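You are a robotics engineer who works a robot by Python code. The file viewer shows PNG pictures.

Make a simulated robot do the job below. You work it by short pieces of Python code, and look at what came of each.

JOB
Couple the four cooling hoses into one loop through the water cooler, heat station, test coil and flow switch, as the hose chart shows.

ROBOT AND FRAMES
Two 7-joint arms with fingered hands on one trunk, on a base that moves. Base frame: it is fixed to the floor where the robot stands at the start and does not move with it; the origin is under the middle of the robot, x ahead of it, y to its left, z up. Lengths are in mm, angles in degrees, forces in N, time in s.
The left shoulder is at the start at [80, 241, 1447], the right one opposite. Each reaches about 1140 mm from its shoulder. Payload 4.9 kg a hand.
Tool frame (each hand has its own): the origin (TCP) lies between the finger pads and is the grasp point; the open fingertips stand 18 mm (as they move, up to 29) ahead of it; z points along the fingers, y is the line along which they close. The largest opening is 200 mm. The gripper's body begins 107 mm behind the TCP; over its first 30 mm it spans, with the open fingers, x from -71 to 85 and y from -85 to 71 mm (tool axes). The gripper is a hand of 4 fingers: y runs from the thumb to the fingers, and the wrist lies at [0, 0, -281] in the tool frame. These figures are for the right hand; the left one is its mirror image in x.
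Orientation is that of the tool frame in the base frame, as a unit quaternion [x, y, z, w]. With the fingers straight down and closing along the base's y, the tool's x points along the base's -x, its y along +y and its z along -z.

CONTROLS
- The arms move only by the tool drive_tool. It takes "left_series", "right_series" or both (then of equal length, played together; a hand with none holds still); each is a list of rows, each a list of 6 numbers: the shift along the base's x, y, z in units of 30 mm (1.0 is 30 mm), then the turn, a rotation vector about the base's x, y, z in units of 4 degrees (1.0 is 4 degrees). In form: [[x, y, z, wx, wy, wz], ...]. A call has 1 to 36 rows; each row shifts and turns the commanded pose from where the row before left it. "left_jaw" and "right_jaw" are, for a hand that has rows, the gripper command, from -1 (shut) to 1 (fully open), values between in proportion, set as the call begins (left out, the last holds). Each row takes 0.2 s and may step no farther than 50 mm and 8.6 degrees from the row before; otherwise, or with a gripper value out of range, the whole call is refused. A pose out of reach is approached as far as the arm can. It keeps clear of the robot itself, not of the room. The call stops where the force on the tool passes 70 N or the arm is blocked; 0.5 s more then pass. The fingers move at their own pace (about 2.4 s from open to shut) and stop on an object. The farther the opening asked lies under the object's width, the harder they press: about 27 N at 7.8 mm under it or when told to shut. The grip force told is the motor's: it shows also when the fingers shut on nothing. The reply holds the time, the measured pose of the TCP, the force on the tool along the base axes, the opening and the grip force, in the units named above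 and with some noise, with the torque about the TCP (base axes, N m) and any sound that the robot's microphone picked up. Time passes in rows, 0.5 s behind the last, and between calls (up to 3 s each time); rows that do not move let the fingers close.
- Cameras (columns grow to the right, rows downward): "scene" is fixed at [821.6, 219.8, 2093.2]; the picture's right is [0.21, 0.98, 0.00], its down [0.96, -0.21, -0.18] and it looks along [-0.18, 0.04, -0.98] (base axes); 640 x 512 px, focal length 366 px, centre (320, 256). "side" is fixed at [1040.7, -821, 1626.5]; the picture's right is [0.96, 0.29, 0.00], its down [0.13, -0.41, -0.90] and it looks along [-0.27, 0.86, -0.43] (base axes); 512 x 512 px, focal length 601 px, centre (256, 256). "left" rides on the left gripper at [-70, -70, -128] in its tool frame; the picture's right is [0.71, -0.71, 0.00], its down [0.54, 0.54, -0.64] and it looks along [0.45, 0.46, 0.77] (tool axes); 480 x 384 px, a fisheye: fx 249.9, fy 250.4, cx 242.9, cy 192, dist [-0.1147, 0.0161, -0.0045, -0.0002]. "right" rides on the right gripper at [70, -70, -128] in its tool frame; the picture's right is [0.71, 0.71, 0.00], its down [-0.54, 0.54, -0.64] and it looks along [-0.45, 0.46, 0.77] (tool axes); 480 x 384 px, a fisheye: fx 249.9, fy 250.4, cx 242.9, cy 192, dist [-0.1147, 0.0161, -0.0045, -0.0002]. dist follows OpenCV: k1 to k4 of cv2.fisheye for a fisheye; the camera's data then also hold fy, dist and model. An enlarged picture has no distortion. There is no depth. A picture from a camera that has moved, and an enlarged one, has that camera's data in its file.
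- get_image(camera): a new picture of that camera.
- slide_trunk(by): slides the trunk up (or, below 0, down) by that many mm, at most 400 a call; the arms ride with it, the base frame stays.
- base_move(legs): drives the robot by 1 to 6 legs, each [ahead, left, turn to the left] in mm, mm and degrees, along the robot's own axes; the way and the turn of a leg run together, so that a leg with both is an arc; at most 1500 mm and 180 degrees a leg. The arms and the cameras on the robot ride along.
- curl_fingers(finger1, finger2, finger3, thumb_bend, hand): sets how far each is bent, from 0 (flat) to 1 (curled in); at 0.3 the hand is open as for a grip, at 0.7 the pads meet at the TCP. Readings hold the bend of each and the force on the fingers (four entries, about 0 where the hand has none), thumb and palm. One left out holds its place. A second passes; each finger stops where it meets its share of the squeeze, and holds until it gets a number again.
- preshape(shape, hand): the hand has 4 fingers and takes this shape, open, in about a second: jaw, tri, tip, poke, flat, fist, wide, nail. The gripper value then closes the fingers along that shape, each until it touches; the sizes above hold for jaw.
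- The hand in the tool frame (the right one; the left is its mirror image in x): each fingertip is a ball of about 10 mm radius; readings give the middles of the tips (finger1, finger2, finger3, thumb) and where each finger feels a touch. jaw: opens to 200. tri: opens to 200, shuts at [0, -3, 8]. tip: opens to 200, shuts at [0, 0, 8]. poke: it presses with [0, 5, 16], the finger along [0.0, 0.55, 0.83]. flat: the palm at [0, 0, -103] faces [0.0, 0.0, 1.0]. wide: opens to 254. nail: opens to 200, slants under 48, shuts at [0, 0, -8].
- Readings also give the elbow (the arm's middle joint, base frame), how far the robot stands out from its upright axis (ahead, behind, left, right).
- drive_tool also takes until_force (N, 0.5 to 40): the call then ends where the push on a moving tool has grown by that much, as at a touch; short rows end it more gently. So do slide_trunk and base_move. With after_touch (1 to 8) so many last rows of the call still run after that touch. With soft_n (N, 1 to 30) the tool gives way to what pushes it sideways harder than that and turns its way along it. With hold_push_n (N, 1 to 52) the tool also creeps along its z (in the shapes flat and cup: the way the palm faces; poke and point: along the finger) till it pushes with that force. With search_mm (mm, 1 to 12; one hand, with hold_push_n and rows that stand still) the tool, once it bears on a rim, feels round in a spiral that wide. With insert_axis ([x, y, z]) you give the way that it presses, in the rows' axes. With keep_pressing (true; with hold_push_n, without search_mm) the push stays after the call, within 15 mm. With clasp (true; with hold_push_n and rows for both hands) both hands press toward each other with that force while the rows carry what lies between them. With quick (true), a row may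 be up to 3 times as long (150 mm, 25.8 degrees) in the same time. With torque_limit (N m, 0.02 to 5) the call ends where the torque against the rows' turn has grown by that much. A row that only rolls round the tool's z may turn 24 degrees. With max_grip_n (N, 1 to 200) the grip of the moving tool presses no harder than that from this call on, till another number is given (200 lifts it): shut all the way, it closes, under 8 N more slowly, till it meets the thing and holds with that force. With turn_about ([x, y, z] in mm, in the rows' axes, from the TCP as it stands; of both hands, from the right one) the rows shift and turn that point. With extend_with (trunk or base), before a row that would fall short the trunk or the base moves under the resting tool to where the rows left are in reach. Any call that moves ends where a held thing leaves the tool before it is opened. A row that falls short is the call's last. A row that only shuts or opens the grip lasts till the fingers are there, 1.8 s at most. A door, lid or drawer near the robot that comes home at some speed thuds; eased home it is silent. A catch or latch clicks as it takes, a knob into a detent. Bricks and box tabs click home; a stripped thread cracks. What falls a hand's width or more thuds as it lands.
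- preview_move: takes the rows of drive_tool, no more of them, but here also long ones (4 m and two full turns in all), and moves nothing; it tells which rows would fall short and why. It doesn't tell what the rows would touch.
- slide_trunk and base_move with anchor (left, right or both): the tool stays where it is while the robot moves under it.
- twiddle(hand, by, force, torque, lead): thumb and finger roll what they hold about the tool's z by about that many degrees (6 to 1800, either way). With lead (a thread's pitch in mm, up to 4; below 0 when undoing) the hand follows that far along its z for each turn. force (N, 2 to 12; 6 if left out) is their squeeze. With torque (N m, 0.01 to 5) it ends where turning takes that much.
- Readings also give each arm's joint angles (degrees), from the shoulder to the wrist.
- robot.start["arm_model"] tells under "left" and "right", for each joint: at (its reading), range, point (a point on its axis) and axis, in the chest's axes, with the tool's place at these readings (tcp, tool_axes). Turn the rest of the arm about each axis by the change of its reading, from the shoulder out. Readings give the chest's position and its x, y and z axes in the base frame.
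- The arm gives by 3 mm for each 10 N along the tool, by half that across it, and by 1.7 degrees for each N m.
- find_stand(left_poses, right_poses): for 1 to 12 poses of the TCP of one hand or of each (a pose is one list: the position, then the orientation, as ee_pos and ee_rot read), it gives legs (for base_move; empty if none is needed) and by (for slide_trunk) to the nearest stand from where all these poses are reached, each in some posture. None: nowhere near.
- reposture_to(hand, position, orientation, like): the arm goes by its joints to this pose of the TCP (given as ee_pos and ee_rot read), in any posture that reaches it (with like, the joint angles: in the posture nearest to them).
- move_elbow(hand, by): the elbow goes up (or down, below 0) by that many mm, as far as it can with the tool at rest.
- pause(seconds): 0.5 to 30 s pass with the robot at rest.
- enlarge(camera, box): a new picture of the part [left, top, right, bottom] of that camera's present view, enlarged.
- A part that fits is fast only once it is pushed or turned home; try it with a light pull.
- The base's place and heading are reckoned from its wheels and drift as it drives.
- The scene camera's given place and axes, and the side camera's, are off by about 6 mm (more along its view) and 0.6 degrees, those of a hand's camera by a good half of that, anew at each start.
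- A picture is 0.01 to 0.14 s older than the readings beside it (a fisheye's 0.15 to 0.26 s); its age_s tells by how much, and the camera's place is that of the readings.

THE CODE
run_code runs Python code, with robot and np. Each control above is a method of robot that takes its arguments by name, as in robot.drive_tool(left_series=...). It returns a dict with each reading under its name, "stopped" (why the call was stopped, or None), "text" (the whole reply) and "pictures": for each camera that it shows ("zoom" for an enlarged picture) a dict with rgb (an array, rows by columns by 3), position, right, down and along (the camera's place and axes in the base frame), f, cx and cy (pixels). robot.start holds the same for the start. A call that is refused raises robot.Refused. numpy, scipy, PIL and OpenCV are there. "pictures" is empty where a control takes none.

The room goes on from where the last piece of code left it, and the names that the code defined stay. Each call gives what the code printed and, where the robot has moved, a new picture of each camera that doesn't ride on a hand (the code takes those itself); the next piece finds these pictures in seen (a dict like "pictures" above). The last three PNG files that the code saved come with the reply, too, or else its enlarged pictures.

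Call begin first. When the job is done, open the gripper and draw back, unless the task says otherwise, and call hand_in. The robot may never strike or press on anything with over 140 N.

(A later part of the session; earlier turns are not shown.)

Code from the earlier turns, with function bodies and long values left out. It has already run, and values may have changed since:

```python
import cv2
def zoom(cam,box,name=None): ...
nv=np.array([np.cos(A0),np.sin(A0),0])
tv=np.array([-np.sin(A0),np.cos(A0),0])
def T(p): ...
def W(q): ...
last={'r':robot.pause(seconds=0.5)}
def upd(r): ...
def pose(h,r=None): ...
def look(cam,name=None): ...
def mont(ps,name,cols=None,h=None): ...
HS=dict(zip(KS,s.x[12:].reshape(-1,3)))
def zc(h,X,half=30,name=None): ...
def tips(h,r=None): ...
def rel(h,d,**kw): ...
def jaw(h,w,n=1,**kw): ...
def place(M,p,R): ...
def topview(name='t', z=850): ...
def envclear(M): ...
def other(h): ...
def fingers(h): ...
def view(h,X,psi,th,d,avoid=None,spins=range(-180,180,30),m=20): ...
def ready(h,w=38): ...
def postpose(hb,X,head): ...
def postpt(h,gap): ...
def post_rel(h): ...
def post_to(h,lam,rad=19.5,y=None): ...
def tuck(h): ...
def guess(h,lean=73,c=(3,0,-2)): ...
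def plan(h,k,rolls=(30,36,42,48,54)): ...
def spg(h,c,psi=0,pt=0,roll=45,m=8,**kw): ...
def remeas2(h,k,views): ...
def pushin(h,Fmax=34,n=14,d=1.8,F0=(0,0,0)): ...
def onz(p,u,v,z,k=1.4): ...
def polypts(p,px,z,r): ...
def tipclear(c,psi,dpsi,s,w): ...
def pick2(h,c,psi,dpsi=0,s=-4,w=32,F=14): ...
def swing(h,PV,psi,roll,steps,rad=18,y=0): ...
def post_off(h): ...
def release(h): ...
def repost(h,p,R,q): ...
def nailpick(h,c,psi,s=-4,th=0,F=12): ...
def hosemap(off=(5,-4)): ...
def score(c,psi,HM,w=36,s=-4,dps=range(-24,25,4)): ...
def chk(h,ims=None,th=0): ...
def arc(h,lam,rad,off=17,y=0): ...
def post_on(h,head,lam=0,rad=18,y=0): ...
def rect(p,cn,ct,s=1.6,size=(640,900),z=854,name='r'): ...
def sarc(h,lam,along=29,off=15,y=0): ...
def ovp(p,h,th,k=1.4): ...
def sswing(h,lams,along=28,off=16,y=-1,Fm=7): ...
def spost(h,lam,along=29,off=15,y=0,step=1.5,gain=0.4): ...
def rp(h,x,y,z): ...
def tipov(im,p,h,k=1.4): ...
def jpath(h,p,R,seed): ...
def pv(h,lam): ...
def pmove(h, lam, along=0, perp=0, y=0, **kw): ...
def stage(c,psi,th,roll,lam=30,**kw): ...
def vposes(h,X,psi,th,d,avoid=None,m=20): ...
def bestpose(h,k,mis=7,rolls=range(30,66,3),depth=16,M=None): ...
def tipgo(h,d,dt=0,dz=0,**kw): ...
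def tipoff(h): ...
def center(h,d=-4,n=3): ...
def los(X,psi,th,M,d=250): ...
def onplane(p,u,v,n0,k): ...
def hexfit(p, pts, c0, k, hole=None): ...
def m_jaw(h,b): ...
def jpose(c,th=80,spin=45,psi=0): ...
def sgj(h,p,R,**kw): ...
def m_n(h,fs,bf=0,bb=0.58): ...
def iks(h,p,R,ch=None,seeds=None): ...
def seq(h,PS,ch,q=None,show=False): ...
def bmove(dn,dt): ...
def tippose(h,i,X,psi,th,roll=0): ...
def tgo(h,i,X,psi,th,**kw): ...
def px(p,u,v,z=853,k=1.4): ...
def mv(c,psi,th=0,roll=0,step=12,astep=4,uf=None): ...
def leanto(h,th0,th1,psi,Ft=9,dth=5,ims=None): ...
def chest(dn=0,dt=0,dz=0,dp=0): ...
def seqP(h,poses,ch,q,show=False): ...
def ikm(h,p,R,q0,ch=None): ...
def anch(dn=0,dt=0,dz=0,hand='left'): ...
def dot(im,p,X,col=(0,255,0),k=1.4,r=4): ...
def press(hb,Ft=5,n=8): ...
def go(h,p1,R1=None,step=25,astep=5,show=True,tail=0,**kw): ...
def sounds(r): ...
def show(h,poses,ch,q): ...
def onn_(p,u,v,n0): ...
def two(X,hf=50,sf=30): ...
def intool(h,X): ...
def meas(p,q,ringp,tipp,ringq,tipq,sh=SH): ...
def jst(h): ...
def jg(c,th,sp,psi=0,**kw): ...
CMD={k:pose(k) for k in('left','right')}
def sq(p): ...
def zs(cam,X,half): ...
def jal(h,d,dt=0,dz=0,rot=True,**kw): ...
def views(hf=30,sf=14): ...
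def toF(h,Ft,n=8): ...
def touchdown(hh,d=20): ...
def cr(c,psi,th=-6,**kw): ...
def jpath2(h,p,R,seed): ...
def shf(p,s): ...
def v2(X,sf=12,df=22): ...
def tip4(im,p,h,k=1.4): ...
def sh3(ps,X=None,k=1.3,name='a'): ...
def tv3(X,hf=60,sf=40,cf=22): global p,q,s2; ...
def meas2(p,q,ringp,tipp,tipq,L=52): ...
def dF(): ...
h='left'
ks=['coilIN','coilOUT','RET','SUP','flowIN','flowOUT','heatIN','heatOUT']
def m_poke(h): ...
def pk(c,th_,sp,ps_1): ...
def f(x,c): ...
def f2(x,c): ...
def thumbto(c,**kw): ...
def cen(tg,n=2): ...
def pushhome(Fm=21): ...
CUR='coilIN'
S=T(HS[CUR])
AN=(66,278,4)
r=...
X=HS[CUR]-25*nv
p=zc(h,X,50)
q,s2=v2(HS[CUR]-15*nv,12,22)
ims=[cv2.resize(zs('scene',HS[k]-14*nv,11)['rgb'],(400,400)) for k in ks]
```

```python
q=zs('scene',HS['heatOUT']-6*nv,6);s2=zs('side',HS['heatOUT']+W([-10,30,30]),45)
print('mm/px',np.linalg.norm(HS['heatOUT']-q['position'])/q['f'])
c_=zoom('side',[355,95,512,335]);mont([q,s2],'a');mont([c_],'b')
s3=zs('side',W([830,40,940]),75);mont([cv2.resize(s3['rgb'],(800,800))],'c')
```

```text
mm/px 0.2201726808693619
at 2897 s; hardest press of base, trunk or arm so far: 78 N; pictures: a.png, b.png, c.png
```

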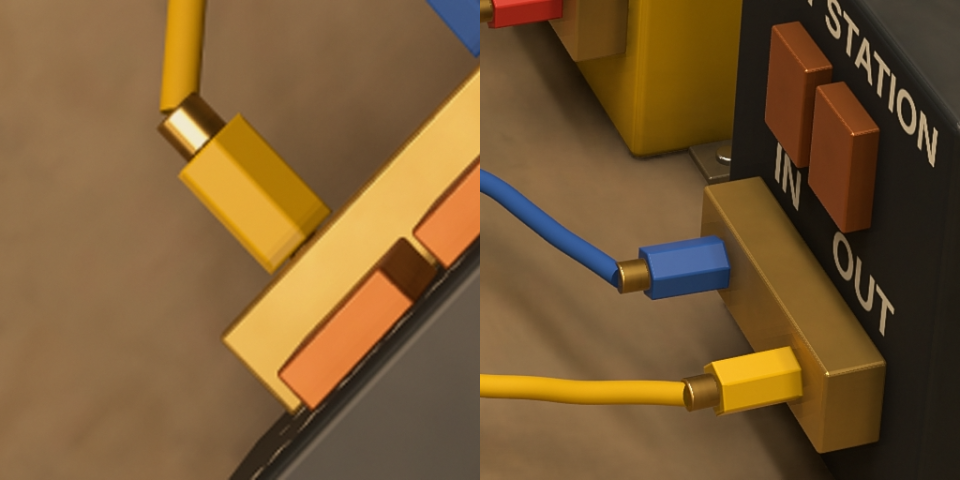

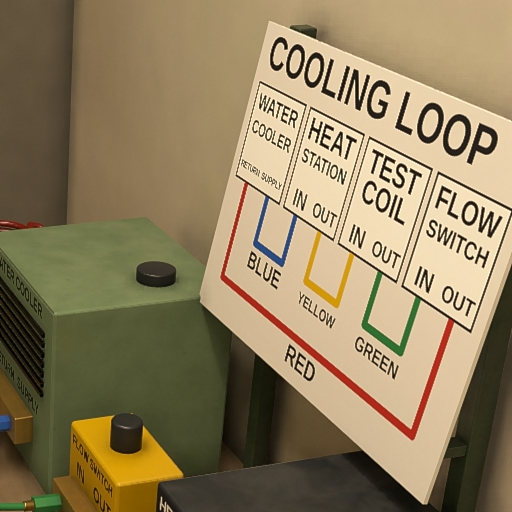

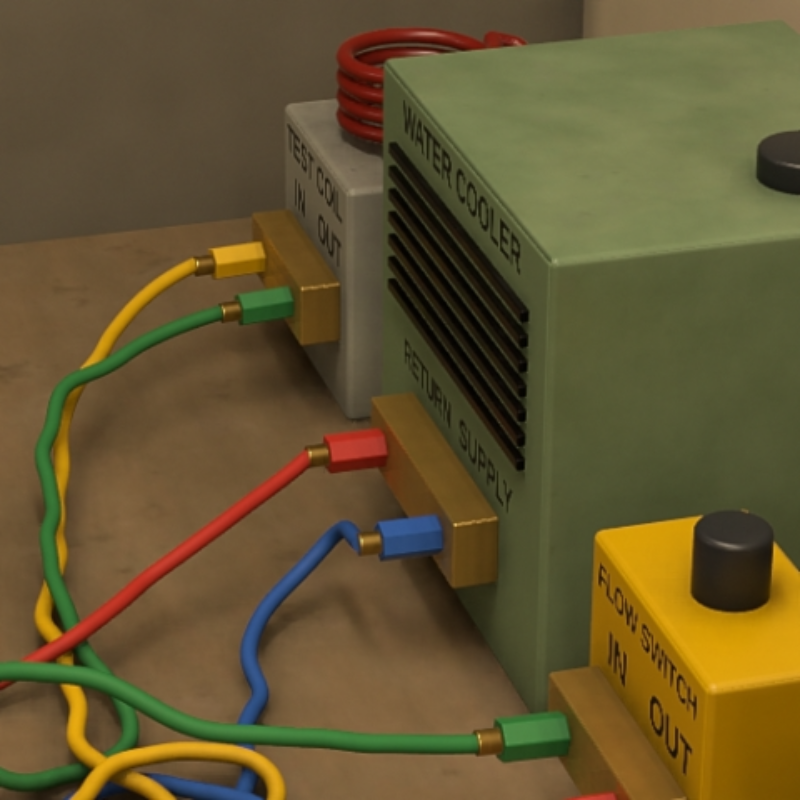

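```python
h='right';CUR='heatOUT';S=T(HS[CUR]);MPr=m_poke('right');AN=(46,180,0)
cS=S+[-64,-1,0]
for c_ in (cS+[-60,0,100],cS,cS+[14,0,0]):print(envclear(place(MPr,*jpose(W(c_),*AN))))
qr=np.array(last['r']['right_joint angles'])
PP=(([450,-580,1130],25,60,5),([560,-520,1080],40,130,0),(cS+[-60,0,100],)+AN,(cS,)+AN)
show('right',[jpose(W(c_),a1,a2,a3) for c_,a1,a2,a3 in PP],chest(),qr)
upd(robot.preshape(shape='poke',hand=h));upd(robot.pause(seconds=1));CMD[h]=pose(h);jst(h)
for c_,a1,a2,a3 in PP[:3]:
    r=jg(c_,a1,a2,a3,step=20)
    if r['stopped']:raise RuntimeError
jg(cS+[-12,0,20],*AN,step=10);r=jg(cS+[-6,0,0],*AN,step=4,tail=3,until_force=4);print('thumb',T(tips(h)[3])-S)
X=HS[CUR]-45*nv;p=zc(h,X,60);q=zs('scene',X,14);s2=zs('side',X,32);mont([p,q,s2],'a')
```

```text
[('sw', 124.0), ('heat', 125.9), ('table', 127.1)]
[('table', 27.1), ('sw', 48.1), ('b1', 54.0)]
[('table', 27.1), ('sw', 34.1), ('b1', 40.0)]
[ 447. -580. 1137.] [  63.   64.  -71.  129.   59. -103.   14.] 0.0 [  97. -871. 1192.]
[ 555. -520. 1086.] [ 48.  42. -64. 121.  24. -98.  74.] 0.0 [ 117. -736. 1058.]
[ 691. -489. 1013.] [ 32.  38. -52.  98.  12. -78. 116.] 0.0 [ 148. -654. 1039.]
[ 751. -489.  913.] [ 27.  39. -52.  79.  11. -61. 117.] 0.0 [ 166. -635. 1046.]
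[0.1, 0.1, 0.0, 0.1, 0.0, 0.0] [[35.4, 0.4, -38.5], [-0.5, 34.6, -38.0], [-33.8, 0.7, -39.3], [0.5, 0.3, 8.1]] ext [ 0.24  0.08 -0.13]
right t 2903.8 pinch [ 451.71 -573.22 1155.76] err [-1.4  -2.28 -1.45] 0.4 F [-0.25  0.16 -0.6 ] elb [  87. -894. 1228.] q [ 66.  69. -75. 129.  62. -98.  17.]
[0.0, 0.0, 0.0, 0.0, 0.1, 0.1] [[35.4, 0.4, -38.5], [-0.5, 34.6, -38.0], [-33.8, 0.7, -39.3], [0.5, 0.3, 8.1]] ext [-0.25  0.16 -0.6 ]
right t 2907.6 pinch [ 556.45 -533.11 1102.66] err [ 0.95 -1.92 -3.53] 0.1 F [ 0.47 -0.19 -0.7 ] elb [ 114. -770. 1087.] q [ 53.  47. -71. 122.  28. -95.  79.]
[0.0, 0.0, 0.0, 0.0, 0.0, 0.0] [[35.4, 0.4, -38.5], [-0.5, 34.6, -38.0], [-33.8, 0.7, -39.3], [0.5, 0.3, 8.1]] ext [ 0.47 -0.19 -0.7 ]
right t 2910.5 pinch [ 679.99 -510.   1021.41] err [-0.57 -3.76 -1.56] 0.2 F [ 0.29 -1.02  0.4 ] elb [ 146. -673. 1046.] q [ 35.  39. -56.  99.  13. -77. 118.]
[0.1, 0.0, 0.1, 0.1, 0.0, 0.1] [[35.4, 0.4, -38.5], [-0.5, 34.6, -38.0], [-33.8, 0.7, -39.3], [0.5, 0.3, 8.1]] ext [ 0.29 -1.02  0.4 ]
right t 2913.2 pinch [ 729.49 -509.35  942.34] err [ 0.96 -3.13 -0.66] 0.2 F [-0.13 -0.39  0.3 ] elb [ 160. -651. 1048.] q [ 31.  39. -55.  84.  12. -65. 118.]
[0.0, 0.0, 0.0, 0.1, 0.0, 0.0] [[35.4, 0.4, -38.5], [-0.5, 34.6, -38.0], [-33.8, 0.7, -39.3], [0.5, 0.3, 8.1]] ext [-0.13 -0.39  0.3 ]
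right t 2915.1 pinch [ 732.94 -510.5   921.55] err [-1.61 -4.29 -1.46] 0.2 F [-0.47 -0.17  0.  ] elb [ 159. -647. 1050.] q [ 31.  39. -56.  81.  12. -62. 118.]
[0.0, 0.0, 0.0, 0.0, 0.0, 0.1] [[35.4, 0.4, -38.5], [-0.5, 34.6, -38.0], [-33.8, 0.7, -39.3], [0.5, 0.3, 8.1]] ext [-0.16 -0.06 -0.18]
thumb [-71.21  -5.59  -1.18]
at 2915 s; hardest press of base, trunk or arm so far: 78 N; pictures: scene, side, a.png
```

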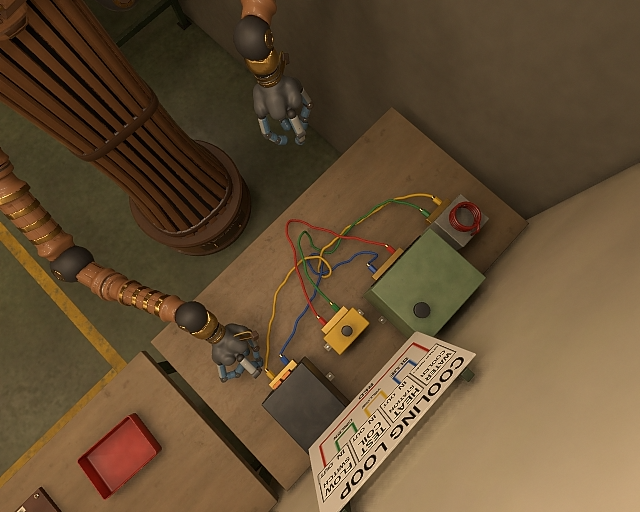

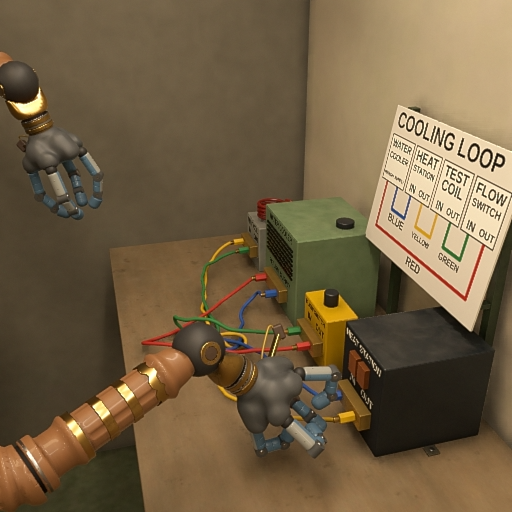

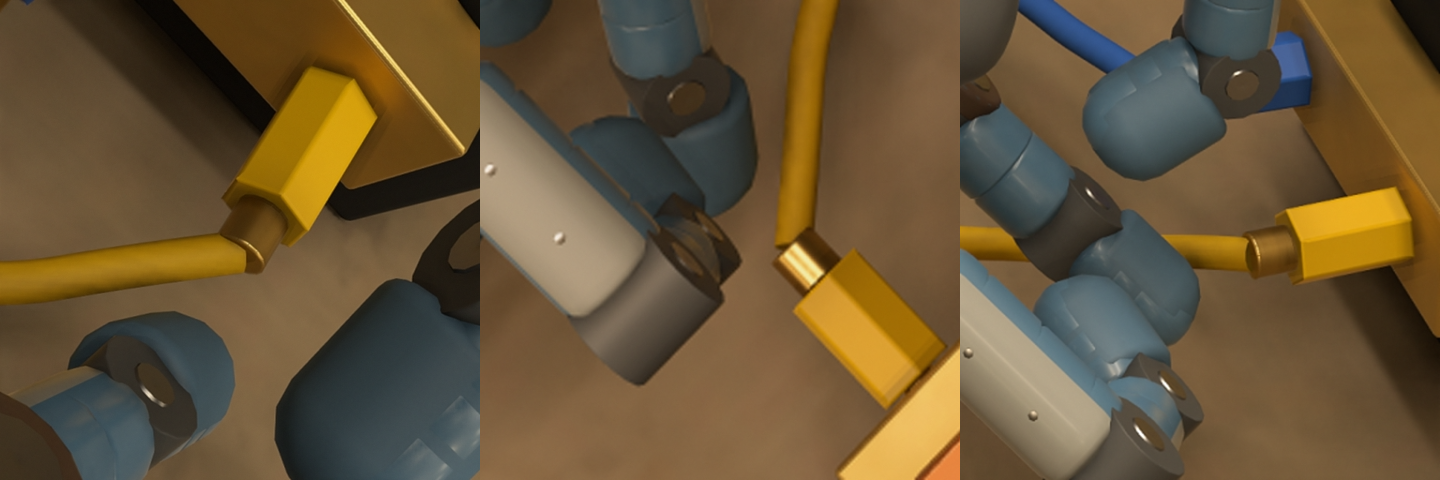

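```python
rel(h,[4,2,3],step=2,tail=1,show=False)
r=rel(h,[18,0,0],step=1,until_force=4,show=False);upd(robot.pause(seconds=0.5))
for i in range(9):
    r=last['r'];F=T(r[h+'_mean force']);print(T(tips(h)[3])-S,F,r[h+'_finger forces'])
    if F[0]<-14 or abs(F[1])>8 or abs(F[2])>8:break
    rel(h,[1.5,0,0],step=1,tail=2,show=False)
s2=zs('side',HS[CUR]-30*nv,32)
rel(h,[-25,-3,0],step=3,tail=1,show=False);rel(h,[-40,0,90],step=12,show=False)
q=zs('scene',HS[CUR]-14*nv+25*tv,16);mont([s2,q],'a')
```

```text
>> ["stopped in row 13 (right hand): the force on the tool changed by as much as was asked; the commanded pose now lies on the row's line, as far along as the tool got"]
[-57.73  -2.28   2.52] [-2.57  0.54 -0.26] [0.0, 0.0, 0.0, 0.0, 0.1, 0.0]
[-55.2   -2.97   2.62] [-4.28  0.5   0.04] [0.0, 0.1, 0.0, 0.0, 1.2, 0.1]
[-56.44  -1.72   2.95] [-5.3   0.36 -0.27] [0.0, 0.1, 0.1, 0.0, 1.8, 0.0]
[-57.69  -4.63   3.49] [-9.66  0.18 -0.32] [0.0, 0.0, 0.0, 0.0, 5.9, 0.0]
[-56.21  -2.39   2.27] [-13.92  -0.1   -0.91] [0.0, 0.0, 0.0, 0.0, 9.9, 0.0]
[-55.51  -2.36   2.81] [-17.57   0.08  -0.38] [0.0, 0.0, 0.0, 0.0, 13.5, 0.1]
at 2930 s; hardest press of base, trunk or arm so far: 78 N; pictures: scene, side, a.png
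```

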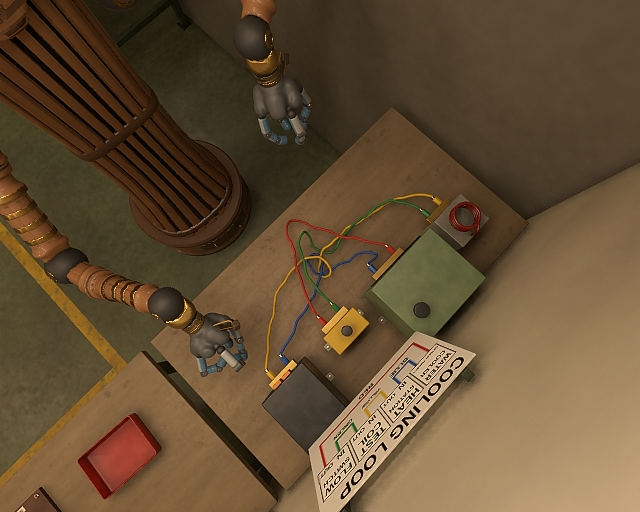

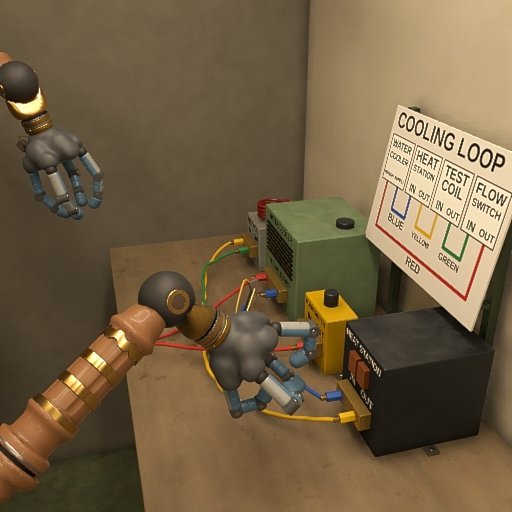

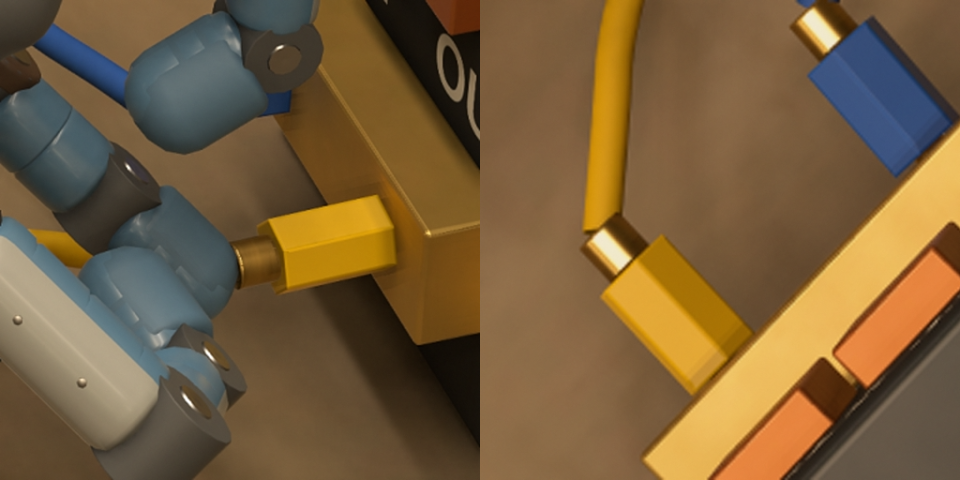

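```python
jg([560,-520,1100],40,130,0,step=20);jg([400,-600,1160],20,50,5,step=20)
upd(robot.preshape(shape='jaw',hand='right'));jaw('right',200,6,max_grip_n=200);jaw('left',200,12,max_grip_n=200)
r=upd(robot.pause(seconds=20));sounds(r);print(r['left_gripper_width'],r['right_gripper_width'],r['left_mean force'],r['right_mean force'],T(r['left_elbow']))
ims=[cv2.resize(zs('scene',HS[k]-14*nv,11)['rgb'],(400,400)) for k in ks];mont(ims,'a',cols=4)
mont([robot.start['pictures']['scene'],look('scene')],'b')
```

```text
right t 2932.5 pinch [ 557.28 -531.87 1127.73] err [ 2.41 -0.6   0.97] 0.3 F [-0.08  0.05 -0.4 ] elb [ 130. -767. 1092.] q [ 50.  48. -67. 122.  28. -98.  79.]
[0.0, 0.1, 0.0, 0.0, 0.0, 0.0] [[35.4, 0.4, -38.5], [-0.5, 34.6, -38.0], [-33.8, 0.7, -39.3], [0.4, 0.3, 6.5]] ext [-0.08  0.05 -0.4 ]
right t 2937.1 pinch [ 406.2  -588.97 1185.73] err [ 2.72 -0.42 -1.22] 0.3 F [ 0.45 -0.41  0.1 ] elb [  65. -921. 1284.] q [ 70.  77. -74. 132.  74. -98.  10.]
[0.0, 0.0, 0.1, 0.1, 0.1, 0.1] [[35.4, 0.4, -38.5], [-0.5, 34.6, -38.0], [-33.8, 0.7, -39.3], [0.4, 0.3, 6.5]] ext [ 0.45 -0.41  0.1 ]
199.2 198.3 [0.0, -0.01, -0.02] [-0.03, -0.01, 0.05] [  28.87  368.53 1513.7 ]
at 2964 s; hardest press of base, trunk or arm so far: 78 N; pictures: scene, side, a.png, b.png
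```

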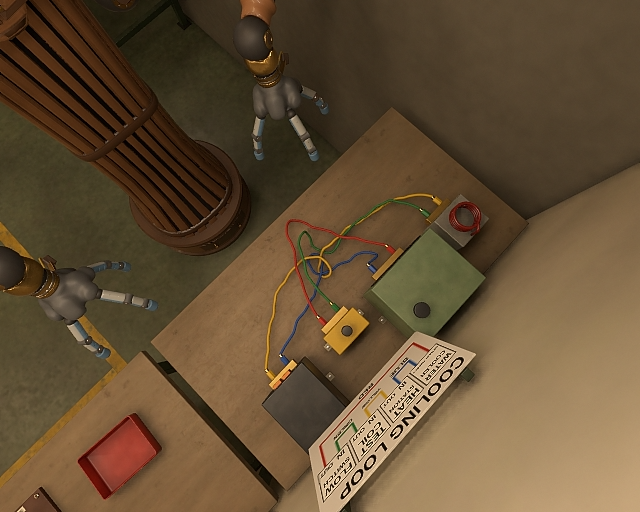

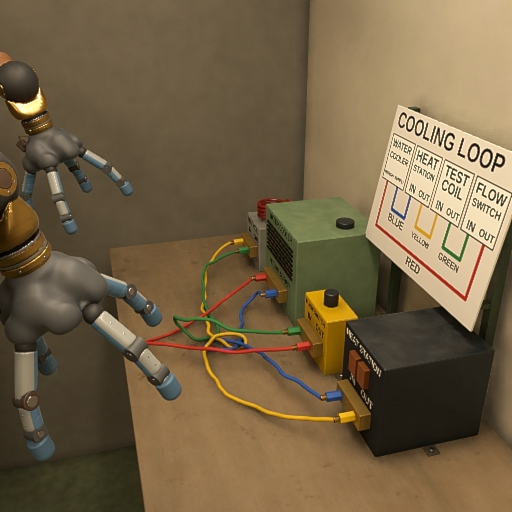

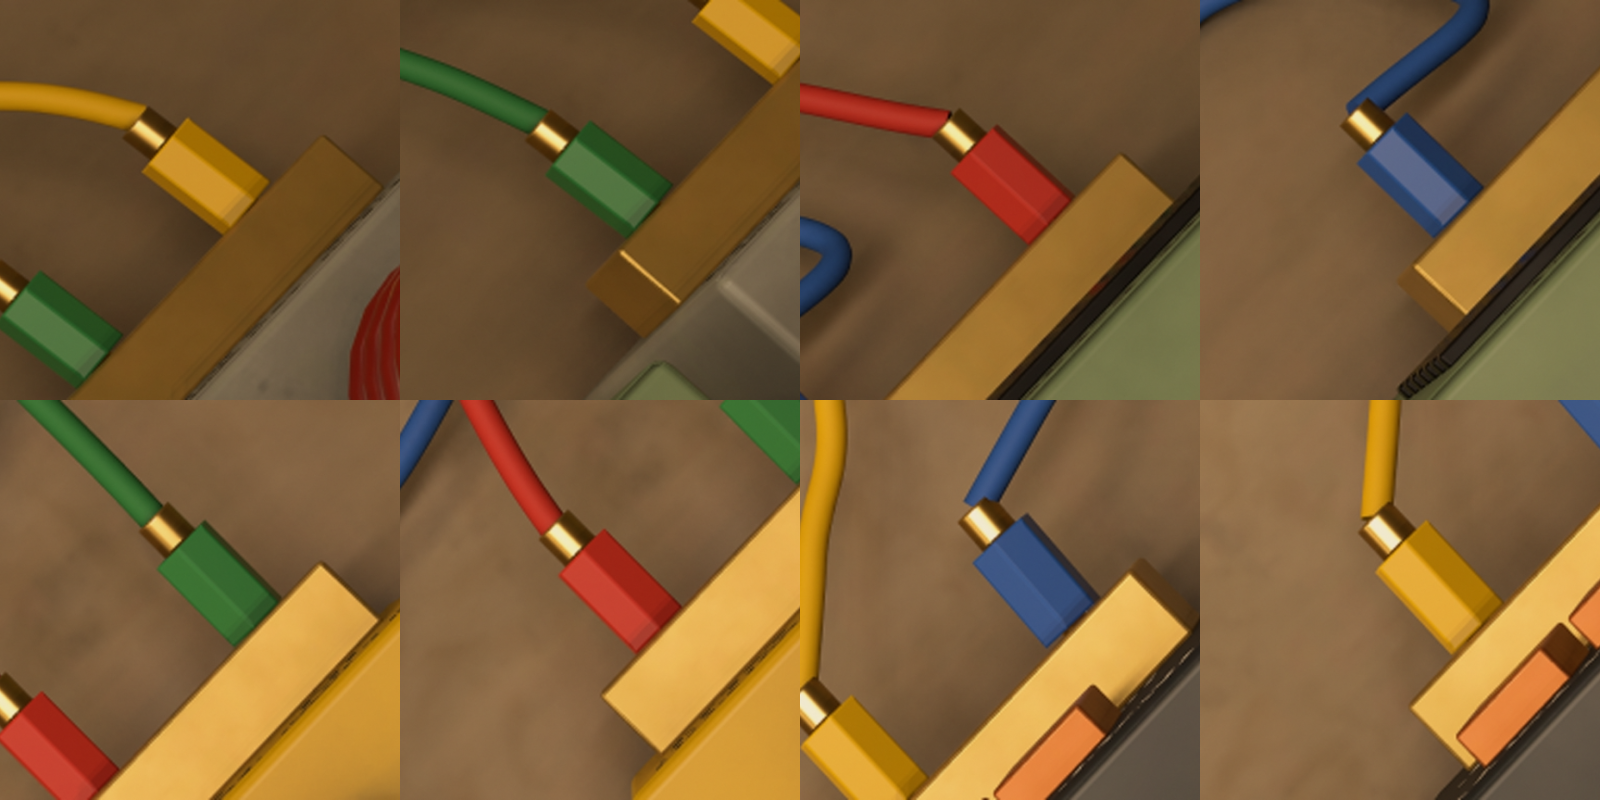

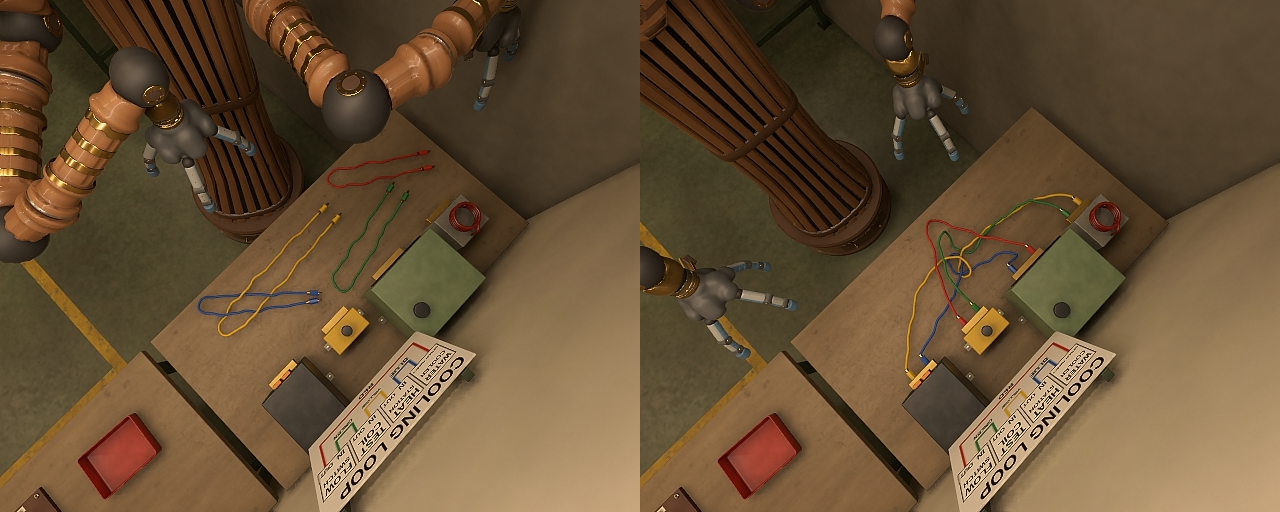

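Request:
hand_in()

```text
Handed in.
```

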